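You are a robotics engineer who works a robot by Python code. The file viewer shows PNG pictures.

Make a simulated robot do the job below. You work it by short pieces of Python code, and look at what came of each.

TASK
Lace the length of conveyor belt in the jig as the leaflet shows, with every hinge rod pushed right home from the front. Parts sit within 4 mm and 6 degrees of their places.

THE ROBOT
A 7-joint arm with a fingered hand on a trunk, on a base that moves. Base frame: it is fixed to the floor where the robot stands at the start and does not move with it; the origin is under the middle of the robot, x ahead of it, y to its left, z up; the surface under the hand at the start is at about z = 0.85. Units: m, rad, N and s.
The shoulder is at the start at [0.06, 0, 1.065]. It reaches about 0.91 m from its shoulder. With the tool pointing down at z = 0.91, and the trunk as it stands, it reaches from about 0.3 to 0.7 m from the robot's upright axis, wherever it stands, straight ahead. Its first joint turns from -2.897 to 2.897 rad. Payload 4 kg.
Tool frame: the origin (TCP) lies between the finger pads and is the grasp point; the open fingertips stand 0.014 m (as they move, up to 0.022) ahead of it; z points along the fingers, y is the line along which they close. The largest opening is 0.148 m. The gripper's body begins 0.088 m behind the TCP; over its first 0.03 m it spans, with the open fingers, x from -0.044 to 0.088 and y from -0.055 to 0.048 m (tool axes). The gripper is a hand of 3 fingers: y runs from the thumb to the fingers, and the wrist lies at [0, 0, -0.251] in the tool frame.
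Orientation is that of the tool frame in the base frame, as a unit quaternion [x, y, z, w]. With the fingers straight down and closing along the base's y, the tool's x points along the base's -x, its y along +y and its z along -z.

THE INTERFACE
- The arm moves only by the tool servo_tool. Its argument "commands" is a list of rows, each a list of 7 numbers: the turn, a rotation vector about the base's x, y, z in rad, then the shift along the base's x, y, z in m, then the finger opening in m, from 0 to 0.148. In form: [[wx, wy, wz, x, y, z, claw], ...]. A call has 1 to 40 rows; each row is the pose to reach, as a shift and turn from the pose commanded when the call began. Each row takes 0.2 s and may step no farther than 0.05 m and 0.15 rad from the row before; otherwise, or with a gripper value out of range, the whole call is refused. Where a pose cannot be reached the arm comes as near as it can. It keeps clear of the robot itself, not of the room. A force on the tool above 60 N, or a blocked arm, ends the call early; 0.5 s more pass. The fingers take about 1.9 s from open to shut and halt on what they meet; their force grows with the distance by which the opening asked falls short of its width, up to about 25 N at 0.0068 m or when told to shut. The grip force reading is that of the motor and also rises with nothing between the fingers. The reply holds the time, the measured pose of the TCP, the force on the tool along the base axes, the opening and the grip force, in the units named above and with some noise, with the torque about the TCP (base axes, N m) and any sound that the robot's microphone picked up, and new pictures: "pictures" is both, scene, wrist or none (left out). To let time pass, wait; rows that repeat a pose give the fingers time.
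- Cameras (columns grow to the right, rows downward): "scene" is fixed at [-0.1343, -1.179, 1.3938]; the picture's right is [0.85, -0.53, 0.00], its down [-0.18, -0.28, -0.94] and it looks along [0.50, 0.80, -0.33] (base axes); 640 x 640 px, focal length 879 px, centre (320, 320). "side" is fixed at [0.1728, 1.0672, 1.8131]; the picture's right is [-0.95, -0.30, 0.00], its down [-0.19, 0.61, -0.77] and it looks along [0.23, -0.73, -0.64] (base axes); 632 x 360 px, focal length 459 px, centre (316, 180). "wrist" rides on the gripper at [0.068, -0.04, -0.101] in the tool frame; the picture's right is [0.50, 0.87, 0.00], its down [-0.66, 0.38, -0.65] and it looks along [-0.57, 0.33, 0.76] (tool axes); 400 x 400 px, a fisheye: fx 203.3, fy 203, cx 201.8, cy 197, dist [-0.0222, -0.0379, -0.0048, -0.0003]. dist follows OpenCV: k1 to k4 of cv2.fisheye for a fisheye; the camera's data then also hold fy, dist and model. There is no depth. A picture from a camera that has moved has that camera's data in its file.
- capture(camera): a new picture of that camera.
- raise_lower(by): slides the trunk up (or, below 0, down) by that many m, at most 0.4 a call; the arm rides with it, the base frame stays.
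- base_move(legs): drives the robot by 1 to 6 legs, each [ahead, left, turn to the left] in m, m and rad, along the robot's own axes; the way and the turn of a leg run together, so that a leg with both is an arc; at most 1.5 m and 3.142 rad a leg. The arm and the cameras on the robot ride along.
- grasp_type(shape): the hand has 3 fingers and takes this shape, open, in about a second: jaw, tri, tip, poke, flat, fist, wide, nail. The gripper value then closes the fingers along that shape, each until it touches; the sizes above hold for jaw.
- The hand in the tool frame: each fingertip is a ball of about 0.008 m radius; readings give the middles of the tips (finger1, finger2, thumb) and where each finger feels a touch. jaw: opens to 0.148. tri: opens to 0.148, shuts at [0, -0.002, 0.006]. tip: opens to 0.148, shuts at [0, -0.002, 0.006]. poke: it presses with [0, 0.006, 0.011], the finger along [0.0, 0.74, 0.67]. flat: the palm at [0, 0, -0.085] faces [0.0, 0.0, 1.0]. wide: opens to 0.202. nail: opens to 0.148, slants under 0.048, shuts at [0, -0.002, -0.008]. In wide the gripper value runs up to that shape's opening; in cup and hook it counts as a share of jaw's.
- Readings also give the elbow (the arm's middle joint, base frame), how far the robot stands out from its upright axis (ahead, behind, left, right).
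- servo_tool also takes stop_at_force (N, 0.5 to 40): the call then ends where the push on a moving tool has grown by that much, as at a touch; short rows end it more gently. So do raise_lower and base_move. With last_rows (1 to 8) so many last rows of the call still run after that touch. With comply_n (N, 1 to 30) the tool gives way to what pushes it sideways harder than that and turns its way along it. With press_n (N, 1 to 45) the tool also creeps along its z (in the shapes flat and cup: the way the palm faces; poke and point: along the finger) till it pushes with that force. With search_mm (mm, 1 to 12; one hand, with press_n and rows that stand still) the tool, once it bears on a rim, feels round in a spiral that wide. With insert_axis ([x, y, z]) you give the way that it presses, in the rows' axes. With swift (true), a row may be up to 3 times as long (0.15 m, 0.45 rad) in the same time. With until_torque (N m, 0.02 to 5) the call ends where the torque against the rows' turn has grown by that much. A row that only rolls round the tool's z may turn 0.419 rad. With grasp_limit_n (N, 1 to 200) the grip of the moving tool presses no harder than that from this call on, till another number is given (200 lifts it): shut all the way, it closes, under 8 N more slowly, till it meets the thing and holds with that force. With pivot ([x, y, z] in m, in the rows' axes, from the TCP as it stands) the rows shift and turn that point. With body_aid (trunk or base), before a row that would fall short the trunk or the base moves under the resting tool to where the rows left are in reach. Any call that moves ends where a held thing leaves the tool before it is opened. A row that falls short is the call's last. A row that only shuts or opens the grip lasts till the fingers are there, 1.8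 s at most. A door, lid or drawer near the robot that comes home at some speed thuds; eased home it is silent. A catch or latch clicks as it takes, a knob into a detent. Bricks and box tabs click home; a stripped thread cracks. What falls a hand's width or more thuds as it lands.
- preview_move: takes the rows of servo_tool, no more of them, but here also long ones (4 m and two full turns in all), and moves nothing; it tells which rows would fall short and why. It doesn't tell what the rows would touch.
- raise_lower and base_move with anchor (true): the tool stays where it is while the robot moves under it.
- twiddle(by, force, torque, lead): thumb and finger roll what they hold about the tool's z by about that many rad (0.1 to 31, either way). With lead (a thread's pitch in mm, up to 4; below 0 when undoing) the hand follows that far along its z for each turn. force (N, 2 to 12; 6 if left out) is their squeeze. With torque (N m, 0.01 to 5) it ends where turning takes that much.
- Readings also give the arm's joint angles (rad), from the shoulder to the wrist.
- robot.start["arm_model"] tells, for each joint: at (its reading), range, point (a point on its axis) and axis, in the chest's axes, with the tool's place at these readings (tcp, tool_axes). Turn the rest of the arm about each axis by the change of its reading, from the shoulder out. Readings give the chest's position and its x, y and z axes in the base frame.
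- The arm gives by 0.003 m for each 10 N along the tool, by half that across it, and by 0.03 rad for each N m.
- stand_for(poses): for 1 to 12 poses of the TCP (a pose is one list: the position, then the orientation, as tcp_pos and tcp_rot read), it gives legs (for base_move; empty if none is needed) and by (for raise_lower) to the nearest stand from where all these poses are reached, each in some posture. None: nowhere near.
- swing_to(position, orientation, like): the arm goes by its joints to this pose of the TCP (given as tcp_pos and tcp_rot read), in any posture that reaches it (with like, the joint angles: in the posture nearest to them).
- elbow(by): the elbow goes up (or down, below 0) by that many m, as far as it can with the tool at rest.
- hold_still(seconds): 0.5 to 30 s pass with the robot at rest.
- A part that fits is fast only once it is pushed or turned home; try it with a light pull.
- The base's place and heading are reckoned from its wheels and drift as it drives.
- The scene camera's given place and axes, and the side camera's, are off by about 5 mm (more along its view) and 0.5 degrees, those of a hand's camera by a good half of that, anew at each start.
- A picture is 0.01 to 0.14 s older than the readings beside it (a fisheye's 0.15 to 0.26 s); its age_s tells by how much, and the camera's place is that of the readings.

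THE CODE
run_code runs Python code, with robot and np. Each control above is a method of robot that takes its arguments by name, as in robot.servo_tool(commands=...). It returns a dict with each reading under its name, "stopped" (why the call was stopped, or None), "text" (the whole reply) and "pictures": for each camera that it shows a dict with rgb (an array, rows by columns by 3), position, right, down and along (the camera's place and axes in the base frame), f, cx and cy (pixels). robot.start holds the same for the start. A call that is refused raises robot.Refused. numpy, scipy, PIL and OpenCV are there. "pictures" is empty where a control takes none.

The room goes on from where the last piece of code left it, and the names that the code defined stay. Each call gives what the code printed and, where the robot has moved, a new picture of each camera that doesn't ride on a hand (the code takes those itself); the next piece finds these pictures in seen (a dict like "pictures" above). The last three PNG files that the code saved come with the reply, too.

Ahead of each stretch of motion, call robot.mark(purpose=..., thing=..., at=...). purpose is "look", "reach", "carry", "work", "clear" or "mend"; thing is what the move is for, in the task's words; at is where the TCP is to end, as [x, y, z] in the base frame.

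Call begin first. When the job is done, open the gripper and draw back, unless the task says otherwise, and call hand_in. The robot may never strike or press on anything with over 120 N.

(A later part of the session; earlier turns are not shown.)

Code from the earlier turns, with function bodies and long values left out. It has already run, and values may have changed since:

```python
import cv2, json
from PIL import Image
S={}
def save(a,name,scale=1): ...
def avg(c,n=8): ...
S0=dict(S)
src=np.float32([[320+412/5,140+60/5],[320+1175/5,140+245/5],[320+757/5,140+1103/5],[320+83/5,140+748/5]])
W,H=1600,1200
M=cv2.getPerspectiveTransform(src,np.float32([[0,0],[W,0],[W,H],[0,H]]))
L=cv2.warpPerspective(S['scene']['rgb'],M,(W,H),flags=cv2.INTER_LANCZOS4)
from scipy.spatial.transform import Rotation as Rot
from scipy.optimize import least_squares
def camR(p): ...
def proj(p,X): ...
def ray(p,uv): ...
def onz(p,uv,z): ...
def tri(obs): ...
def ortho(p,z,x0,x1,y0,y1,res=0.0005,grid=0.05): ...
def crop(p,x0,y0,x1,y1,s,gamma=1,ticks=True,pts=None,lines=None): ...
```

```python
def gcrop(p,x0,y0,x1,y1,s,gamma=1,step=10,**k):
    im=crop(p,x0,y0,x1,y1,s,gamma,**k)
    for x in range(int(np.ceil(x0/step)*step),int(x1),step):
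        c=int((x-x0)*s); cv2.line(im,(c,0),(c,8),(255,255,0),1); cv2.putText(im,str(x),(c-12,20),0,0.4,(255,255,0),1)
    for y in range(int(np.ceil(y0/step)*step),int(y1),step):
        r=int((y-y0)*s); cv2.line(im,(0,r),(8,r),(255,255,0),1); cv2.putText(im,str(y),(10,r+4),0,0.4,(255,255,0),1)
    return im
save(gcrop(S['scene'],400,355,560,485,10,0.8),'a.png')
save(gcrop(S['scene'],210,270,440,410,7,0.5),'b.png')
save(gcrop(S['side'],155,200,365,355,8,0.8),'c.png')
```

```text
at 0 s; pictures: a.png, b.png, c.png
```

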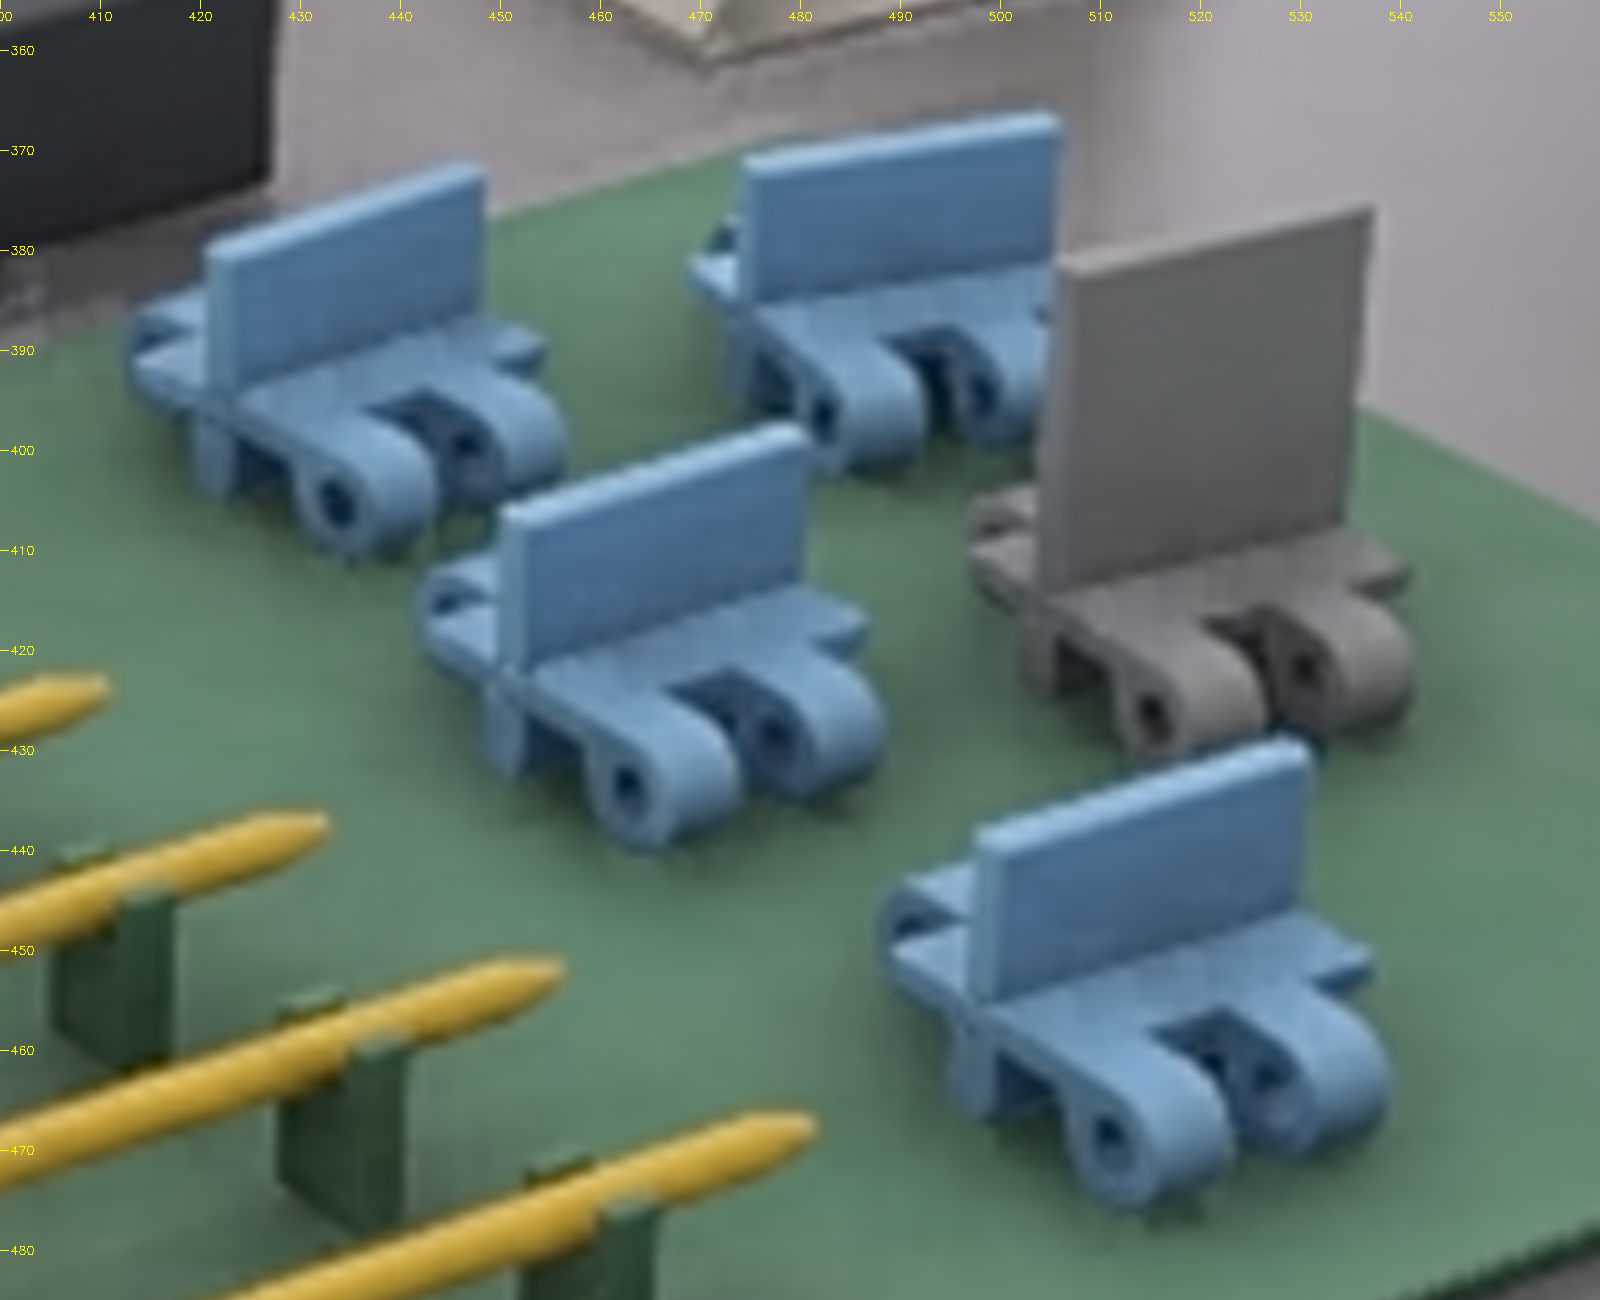

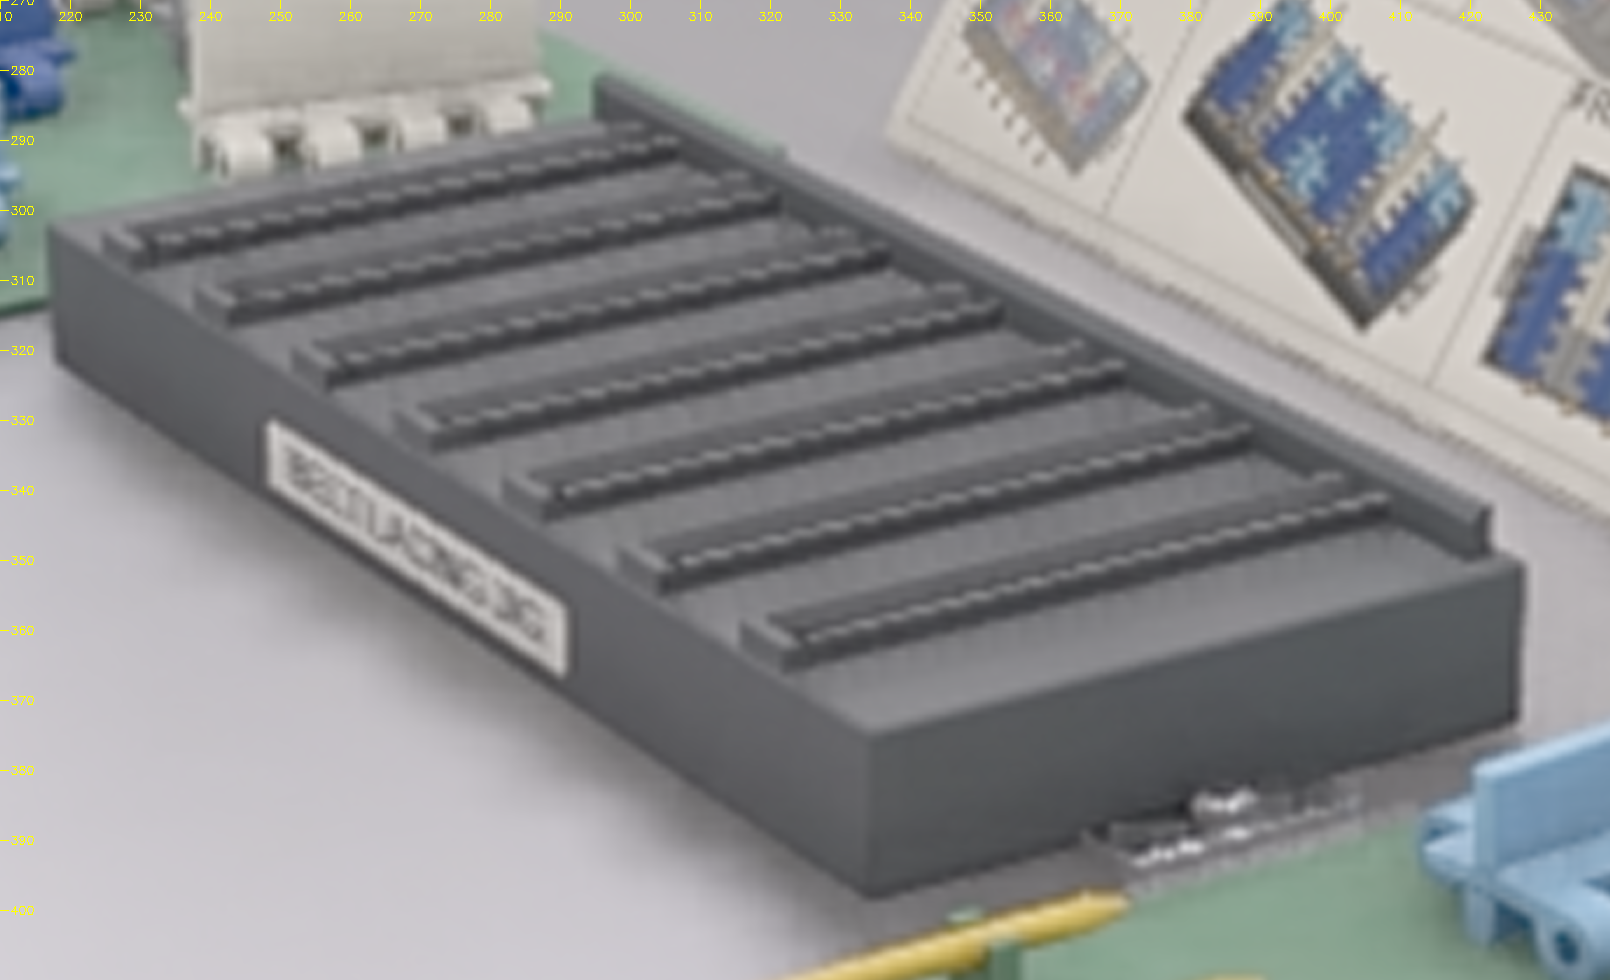

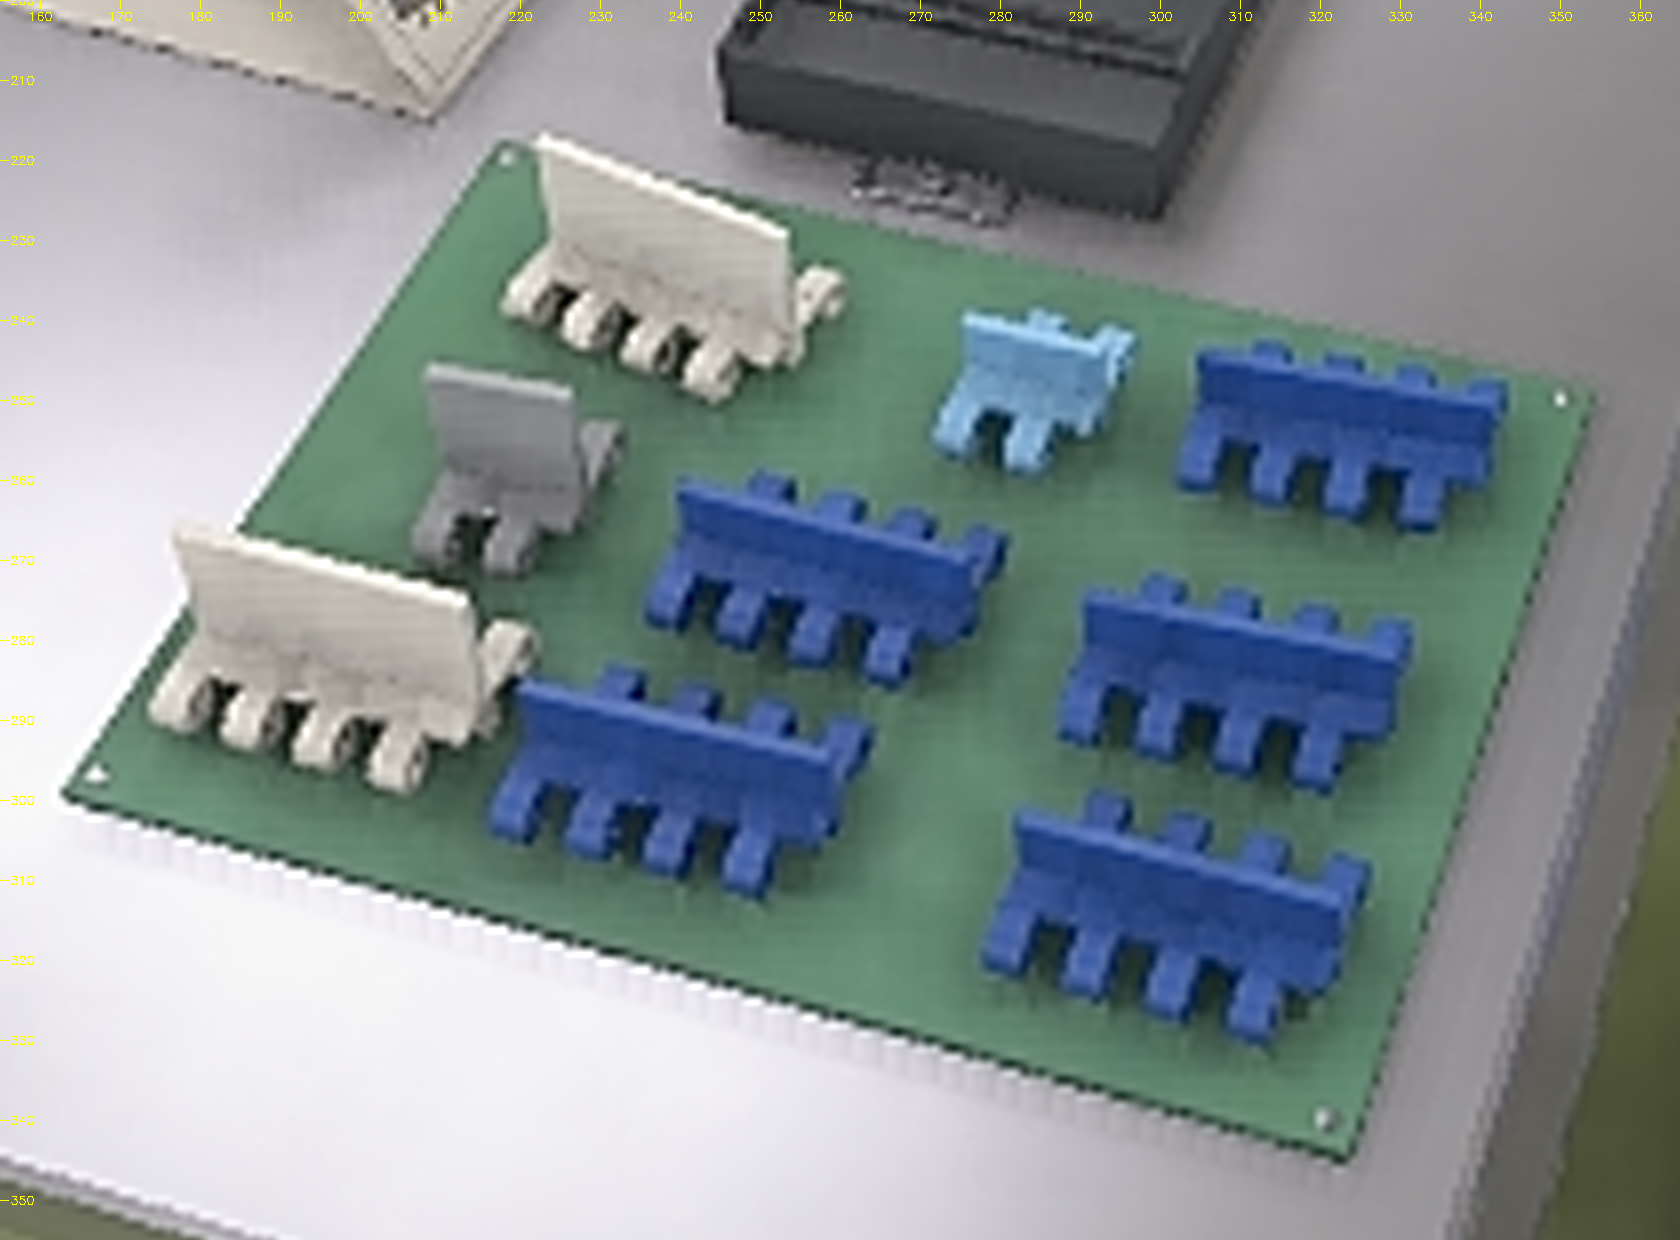

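```python
save(gcrop(S['scene'],60,225,300,340,7,0.8),'a.png')
save(gcrop(S['side'],235,85,405,235,9,0.7),'b.png')
save(gcrop(S['wrist'],0,10,400,340,4,0.7,step=20),'c.png')
```

```text
at 0 s; pictures: a.png, b.png, c.png
```

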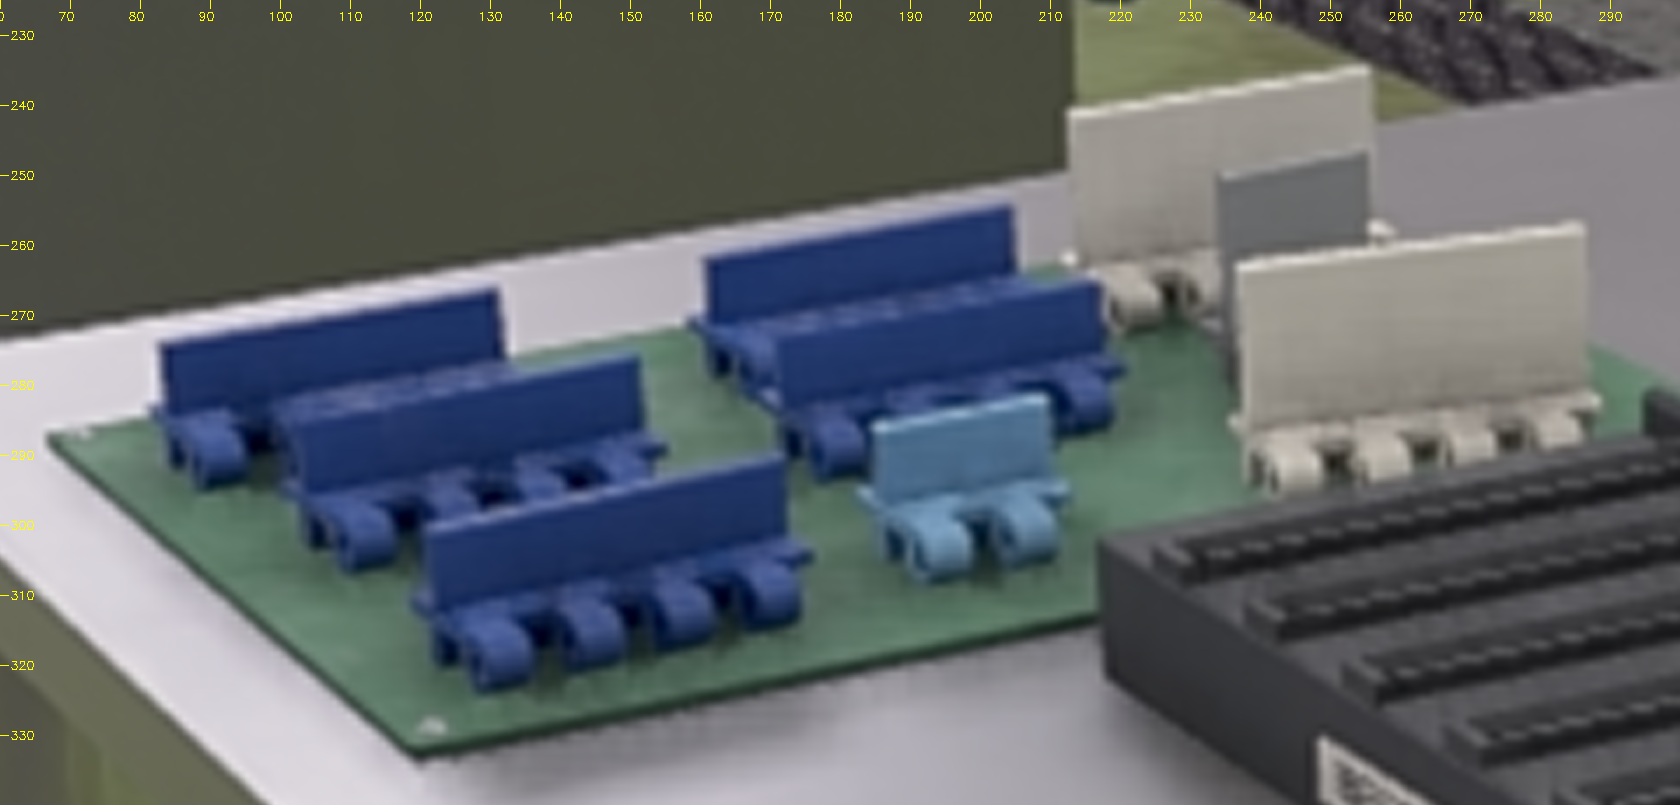

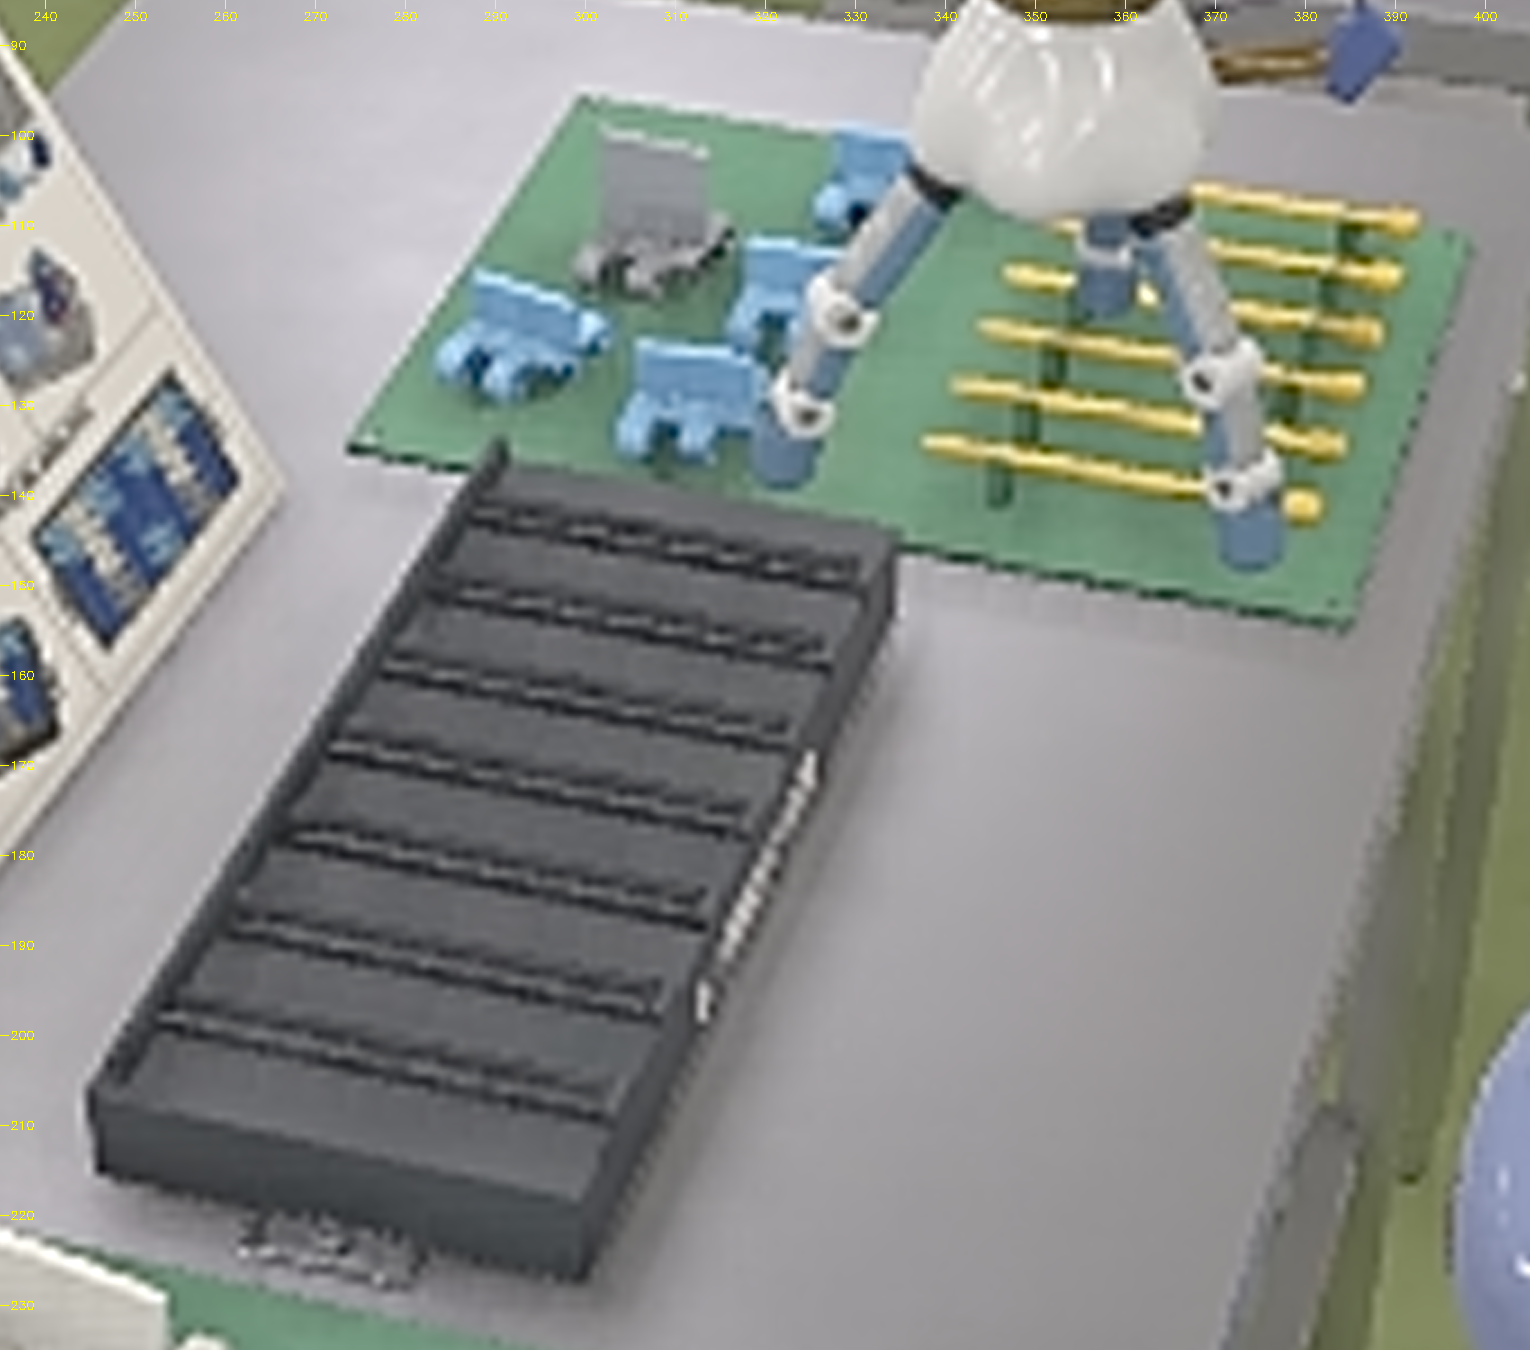

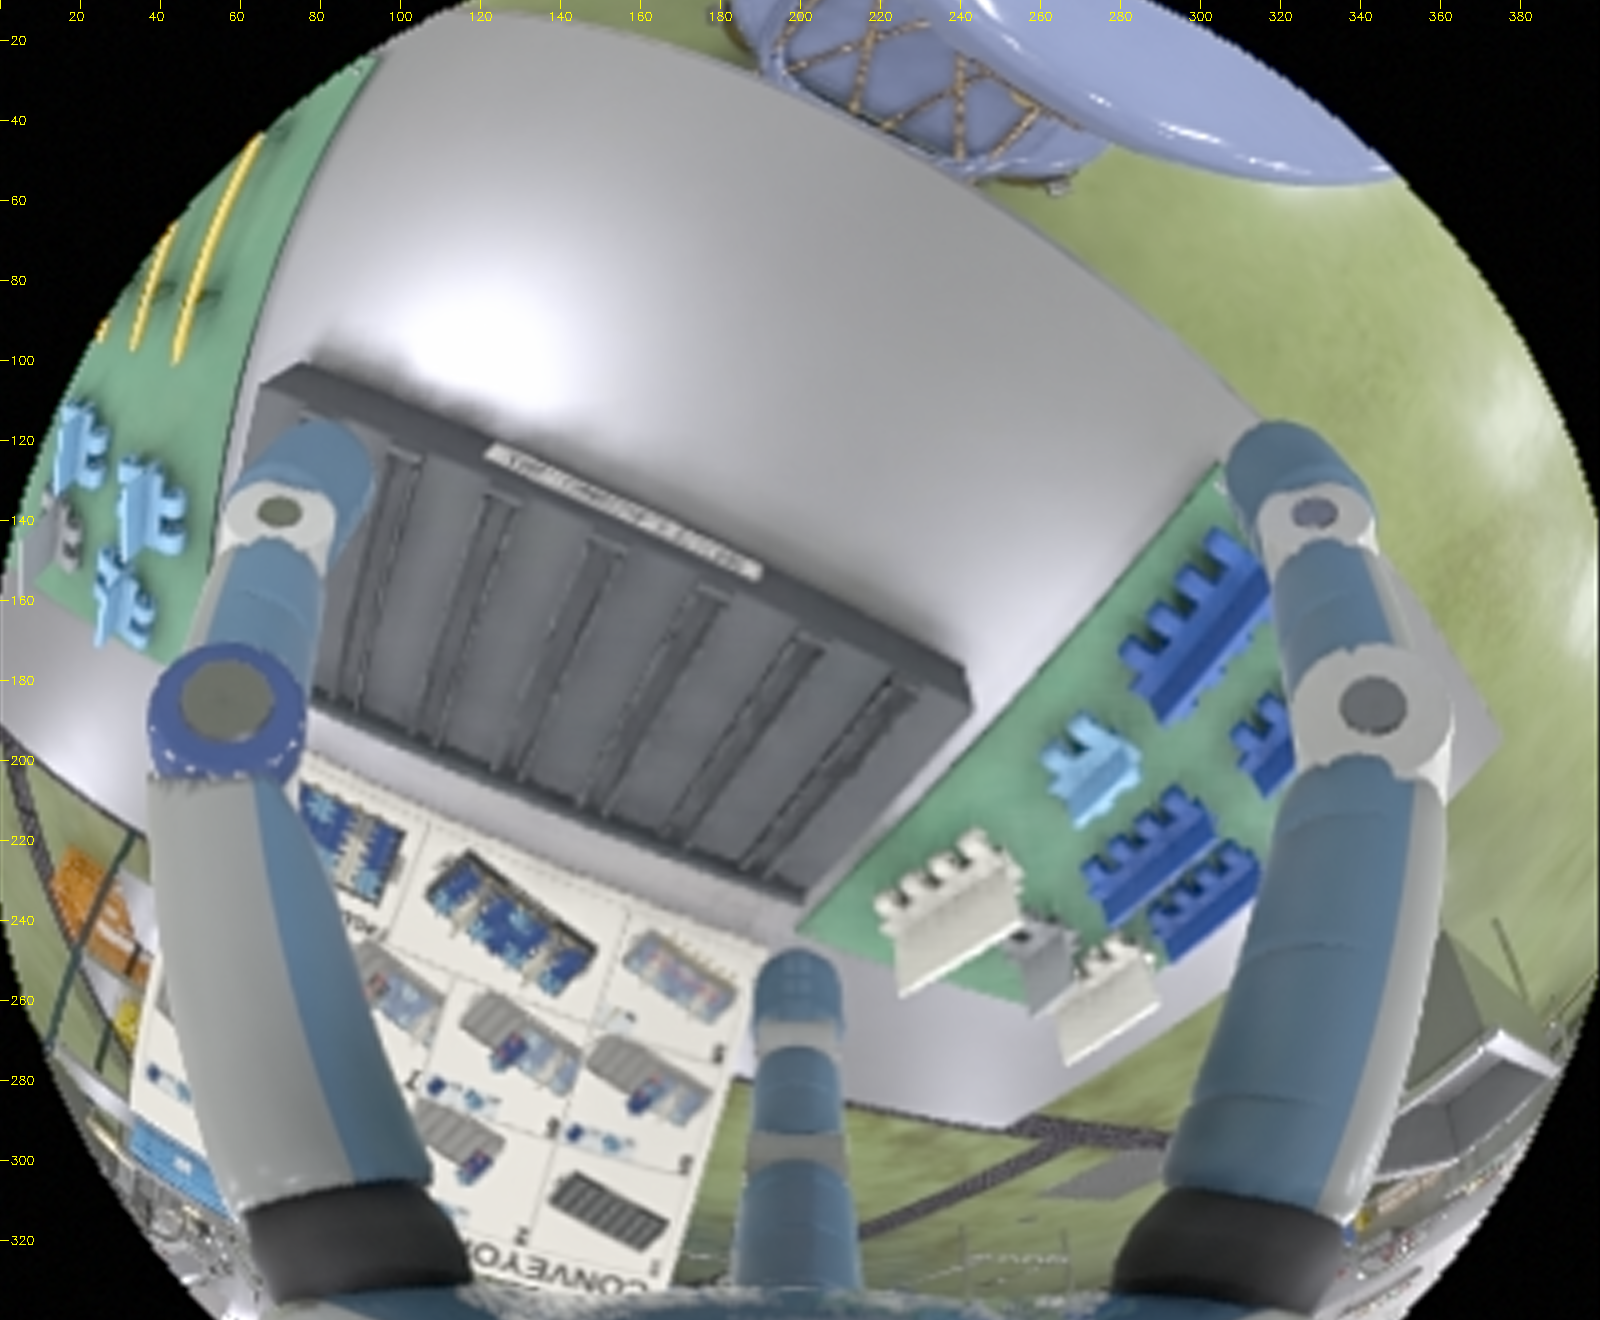

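```python
save(gcrop(S['scene'],235,385,495,560,6,0.8),'a.png')
save(gcrop(S['scene'],115,0,255,235,6,0.8),'b.png')
save(gcrop(S['scene'],540,400,640,470,10,0.8),'c.png')
```

```text
at 0 s; pictures: a.png, b.png, c.png
```

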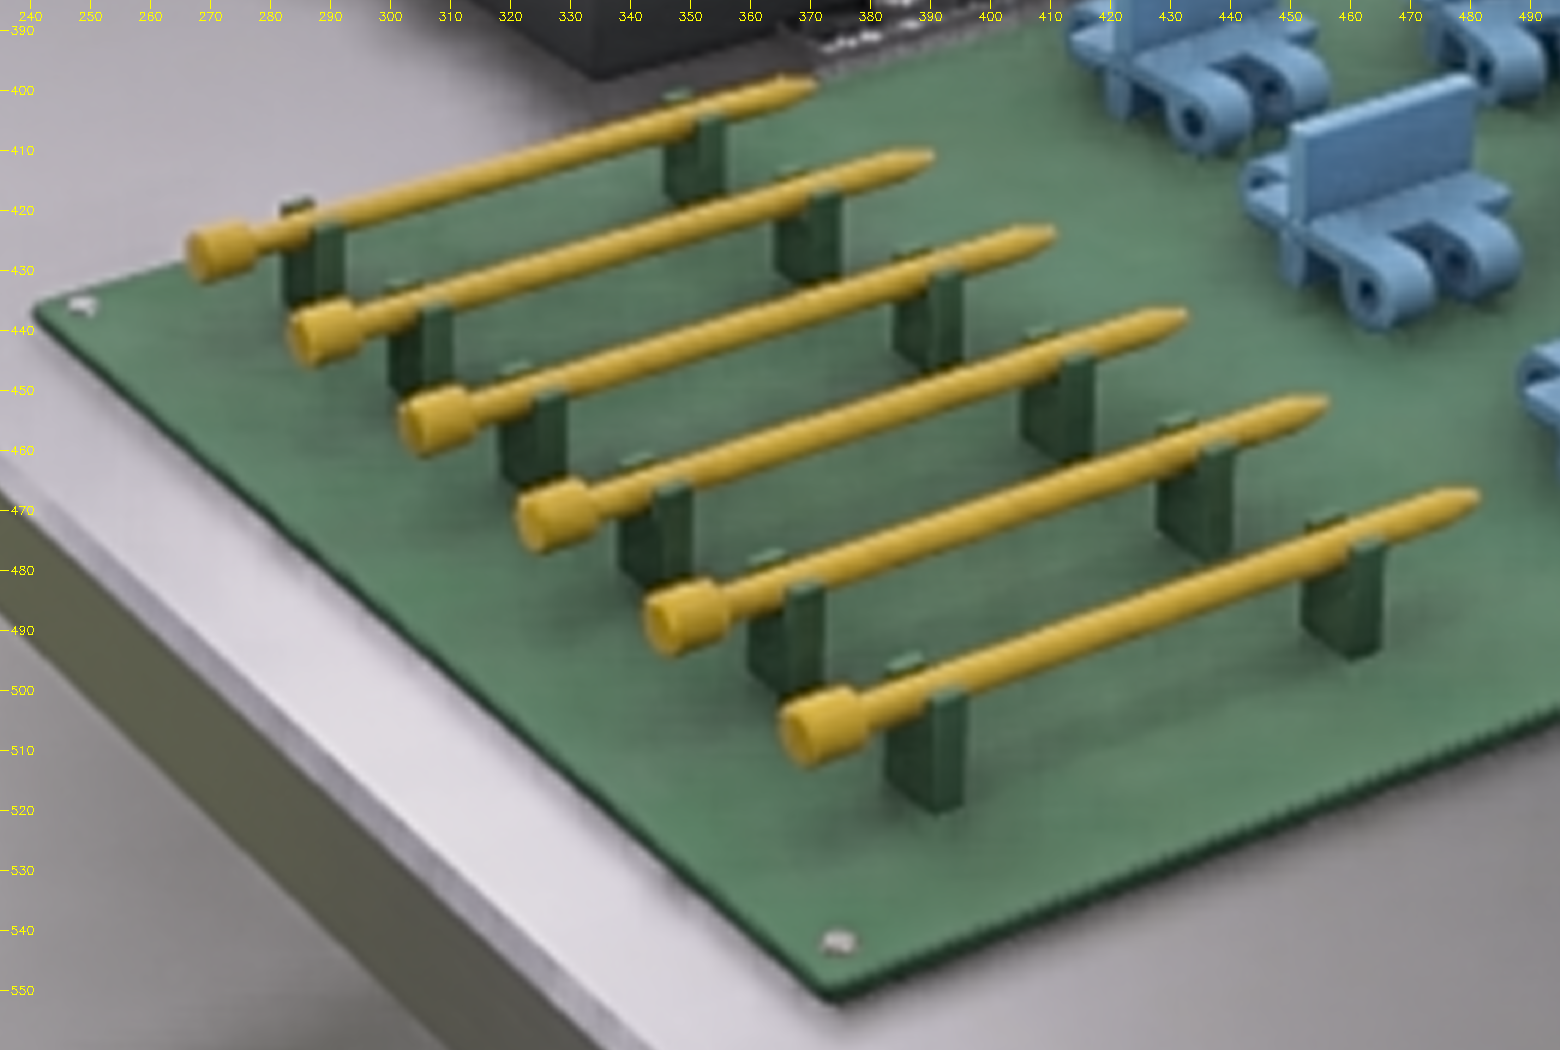

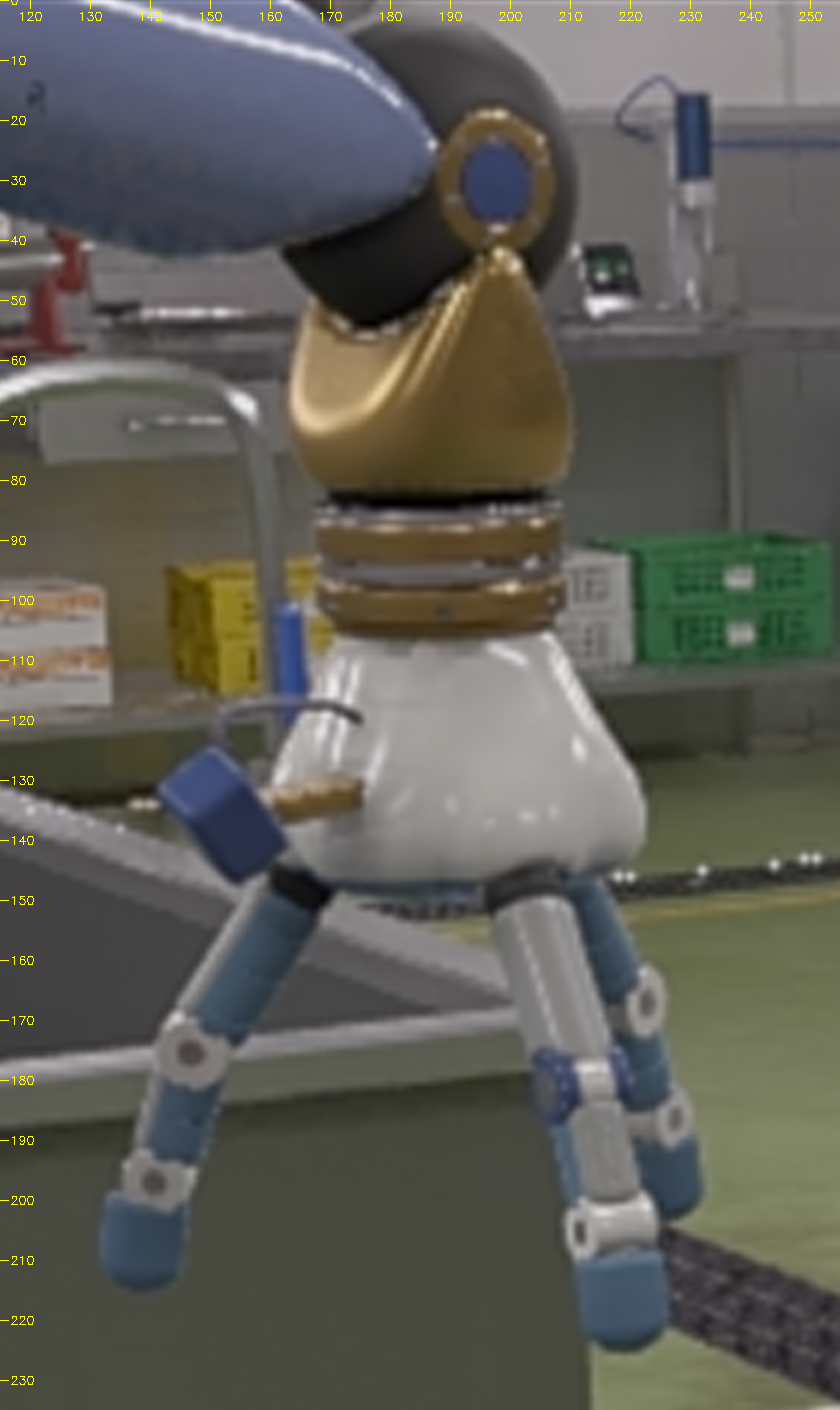

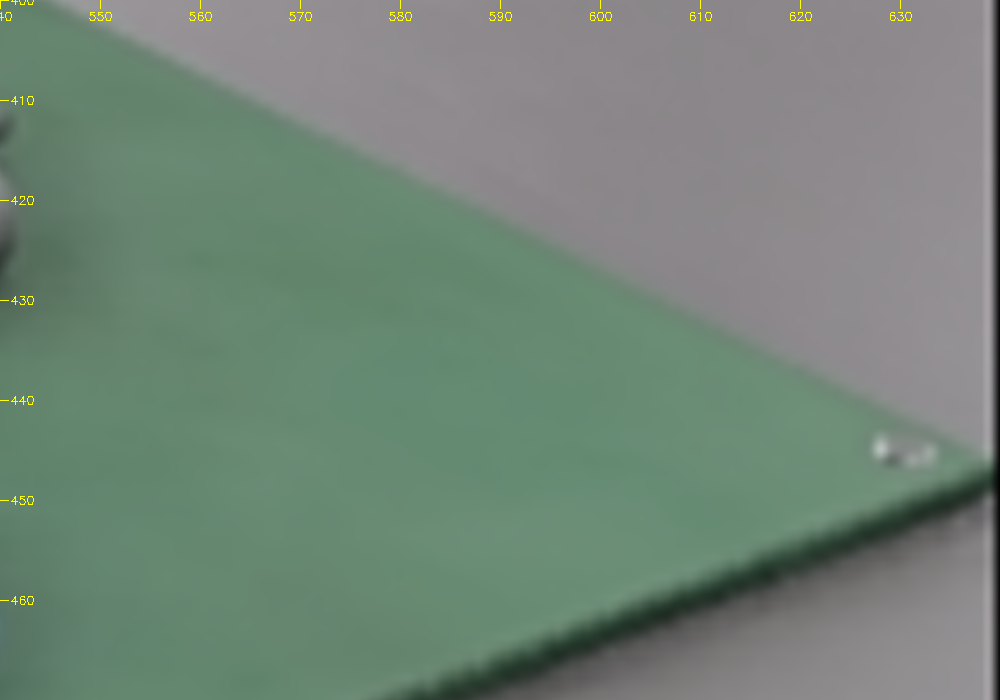

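```python
import time,os
print(os.cpu_count())
def adj(p,d):
    q=dict(p); R=camR(p)@Rot.from_rotvec(d[3:6]).as_matrix().T
    q['position']=np.asarray(p['position'])+d[:3]; q['right'],q['down'],q['along']=R
    return q
T0=np.array(robot.start['tcp_pos']); R0=Rot.from_quat(robot.start['tcp_rot']).as_matrix()
tips=T0+np.array(robot.start['fingertips'])@R0.T
names=['zt','jx0','jx1','jy0','jy1','jz','lx0','lx1','ly0','ly1','rx0','rx1','ry0','ry1']
x0=np.r_[np.zeros(18),0.85,0.5,0.67,-0.21,0.18,0.89,0.325,0.745,0.215,0.515,0.325,0.745,-0.55,-0.25]
def res(x):
    cs=[adj(S0['scene'],x[0:6]),adj(S0['side'],x[6:12]),adj(S0['wrist'],x[12:18])]
    zt,jx0,jx1,jy0,jy1,jz,lx0,lx1,ly0,ly1,rx0,rx1,ry0,ry1=x[18:]
    zm=zt+0.003; e=0.01
    O=[(0,[jx0,jy1,jz],(216.9,302.4)),(0,[jx0,jy1,zt],(217.8,321.6)),(0,[jx0,jy0,jz],(334.8,375)),(0,[jx0,jy0,zt],(335,398.3)),(0,[jx1,jy0,jz],(427.6,350.4)),(0,[jx1,jy0,zt],(427,373)),
       (1,[jx0,jy1,jz],(299.7,218.6)),(1,[jx0,jy1,zt],(300.1,227.1)),(1,[jx1,jy1,jz],(244.7,206.7)),(1,[jx1,jy1,zt],(245.8,215.2)),(1,[jx0,jy0,jz],(334.7,144.7)),
       (2,[jx0,jy0,jz],(65,106)),(2,[jx0,jy0,zt],(75.5,100.5)),(2,[jx0,jy1,jz],(243.3,187.5)),(2,[jx0,jy1,zt],(241.2,176.8)),
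       (0,[lx0+e,ly1-e,zm+.001],(71.8,286.5)),(0,[lx0+e,ly0+e,zm+.001],(121.8,328.7)),(0,[lx0,ly1,zm],(67,287.2)),(0,[lx0,ly0,zm],(119.3,332.1)),
       (1,[lx0+e,ly1-e,zm+.001],(320.6,339.6)),(1,[lx0+e,ly0+e,zm+.001],(350.1,249.8)),(1,[lx1-e,ly0+e,zm+.001],(218.4,219.8)),(1,[lx1-e,ly1-e,zm+.001],(167,296.9)),
       (0,[rx0+e,ry1-e,zm+.001],(248.7,435.8)),(0,[rx0+e,ry0+e,zm+.001],(374.8,542)),(0,[rx1-e,ry0+e,zm+.001],(630.3,445)),
       (1,[rx0,ry1,zm],(385.2,154.3)),(1,[rx1,ry1,zm],(273.6,134.2)),(1,[rx1,ry0,zm],(299.4,95.7)),(1,[rx0,ry0,zm],(398.8,111.2)),
       (2,[lx0,ly0,zm],(304.5,125.3)),(2,[lx1,ly0,zm],(198.5,242.3)),(2,[rx0+e,ry1-e,zm+.001],(89.5,27)),
       (0,tips[0],(138.9,208.5)),(0,tips[2],(219,218.2)),(0,tips[1],(225.5,197)),(1,tips[0],(373.9,145)),(1,tips[1],(322.1,135.8)),(1,tips[2],(357.6,117.2))]
    r=[(proj(cs[c],np.array(X))-uv)/0.5 for c,X,uv in O]
    pr=np.r_[x[0:3]/.006,x[3:6]/.008,x[6:9]/.006,x[9:12]/.008,x[12:15]/.003,x[15:18]/.005,(zt-0.85)/0.003]
    return np.r_[np.concatenate(r),pr]
o=least_squares(res,x0,x_scale=0.001,loss='soft_l1')
print(o.x[:18].reshape(3,6)); print(dict(zip(names,np.round(o.x[18:],4))))
print(np.round(o.fun[:-19].reshape(-1,2)*0.5,1).T)
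cal0=o.x.copy()
C={'scene':adj(S0['scene'],o.x[0:6]),'side':adj(S0['side'],o.x[6:12]),'wrist':adj(S0['wrist'],o.x[12:18])}
print(np.sqrt(np.diag(np.linalg.inv(o.jac.T@o.jac))))
```

```text
2
[[ 0.0001  0.0003 -0.0048 -0.0015  0.0074 -0.0052]
 [ 0.003  -0.0016 -0.0034 -0.0022  0.0019 -0.0062]
 [-0.      0.0001 -0.0055  0.0002 -0.0018  0.0046]]
{'zt': np.float64(0.8516), 'jx0': np.float64(0.4945), 'jx1': np.float64(0.6636), 'jy0': np.float64(-0.2078), 'jy1': np.float64(0.1789), 'jz': np.float64(0.8878), 'lx0': np.float64(0.3226), 'lx1': np.float64(0.7413), 'ly0': np.float64(0.2142), 'ly1': np.float64(0.5196), 'rx0': np.float64(0.3205), 'rx1': np.float64(0.7396), 'ry0': np.float64(-0.5482), 'ry1': np.float64(-0.2436)}
[[-0.   0.   0.  -0.2  0.3  0.  -0.3 -0.5  0.2  0.3  0.1  0.8 -0.3  0.4 -0.2  0.6  0.5 -1.  -0.5 -0.1 -0.   0.2  0.1  0.  -0.  -0.1 -0.  -0.4  0.1  0.2 -0.
  -0.2 -0.   1.  -0.2 -0.3 -0.6  0.5  0.1]
 [-0.2 -0.4 -0.1 -0.4  0.6 -0.2 -0.3  0.1 -0.3  0.1 -0.8  0.1 -0.1 -0.5 -0.2  0.5  0.1 -0.1  0.   0.   0.1  0.   0.1  0.3  0.   0.1  0.2  0.4 -0.  -0.1  0.1
   0.6  0.4 -0.4  0.1  0.5 -0.3  0.1  0.2]]
[0.0031 0.0043 0.0025 0.0014 0.0021 0.0016 0.0036 0.0042 0.0045 0.0026 0.0029 0.0018 0.0017 0.002  0.0017 0.0038 0.0042 0.0023 0.0011 0.001  0.0016 0.0017
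 0.0017 0.0011 0.0011 0.0021 0.0018 0.0025 0.0011 0.0021 0.0024 0.002 ]
at 0 s; pictures: none, as the robot has not moved
```

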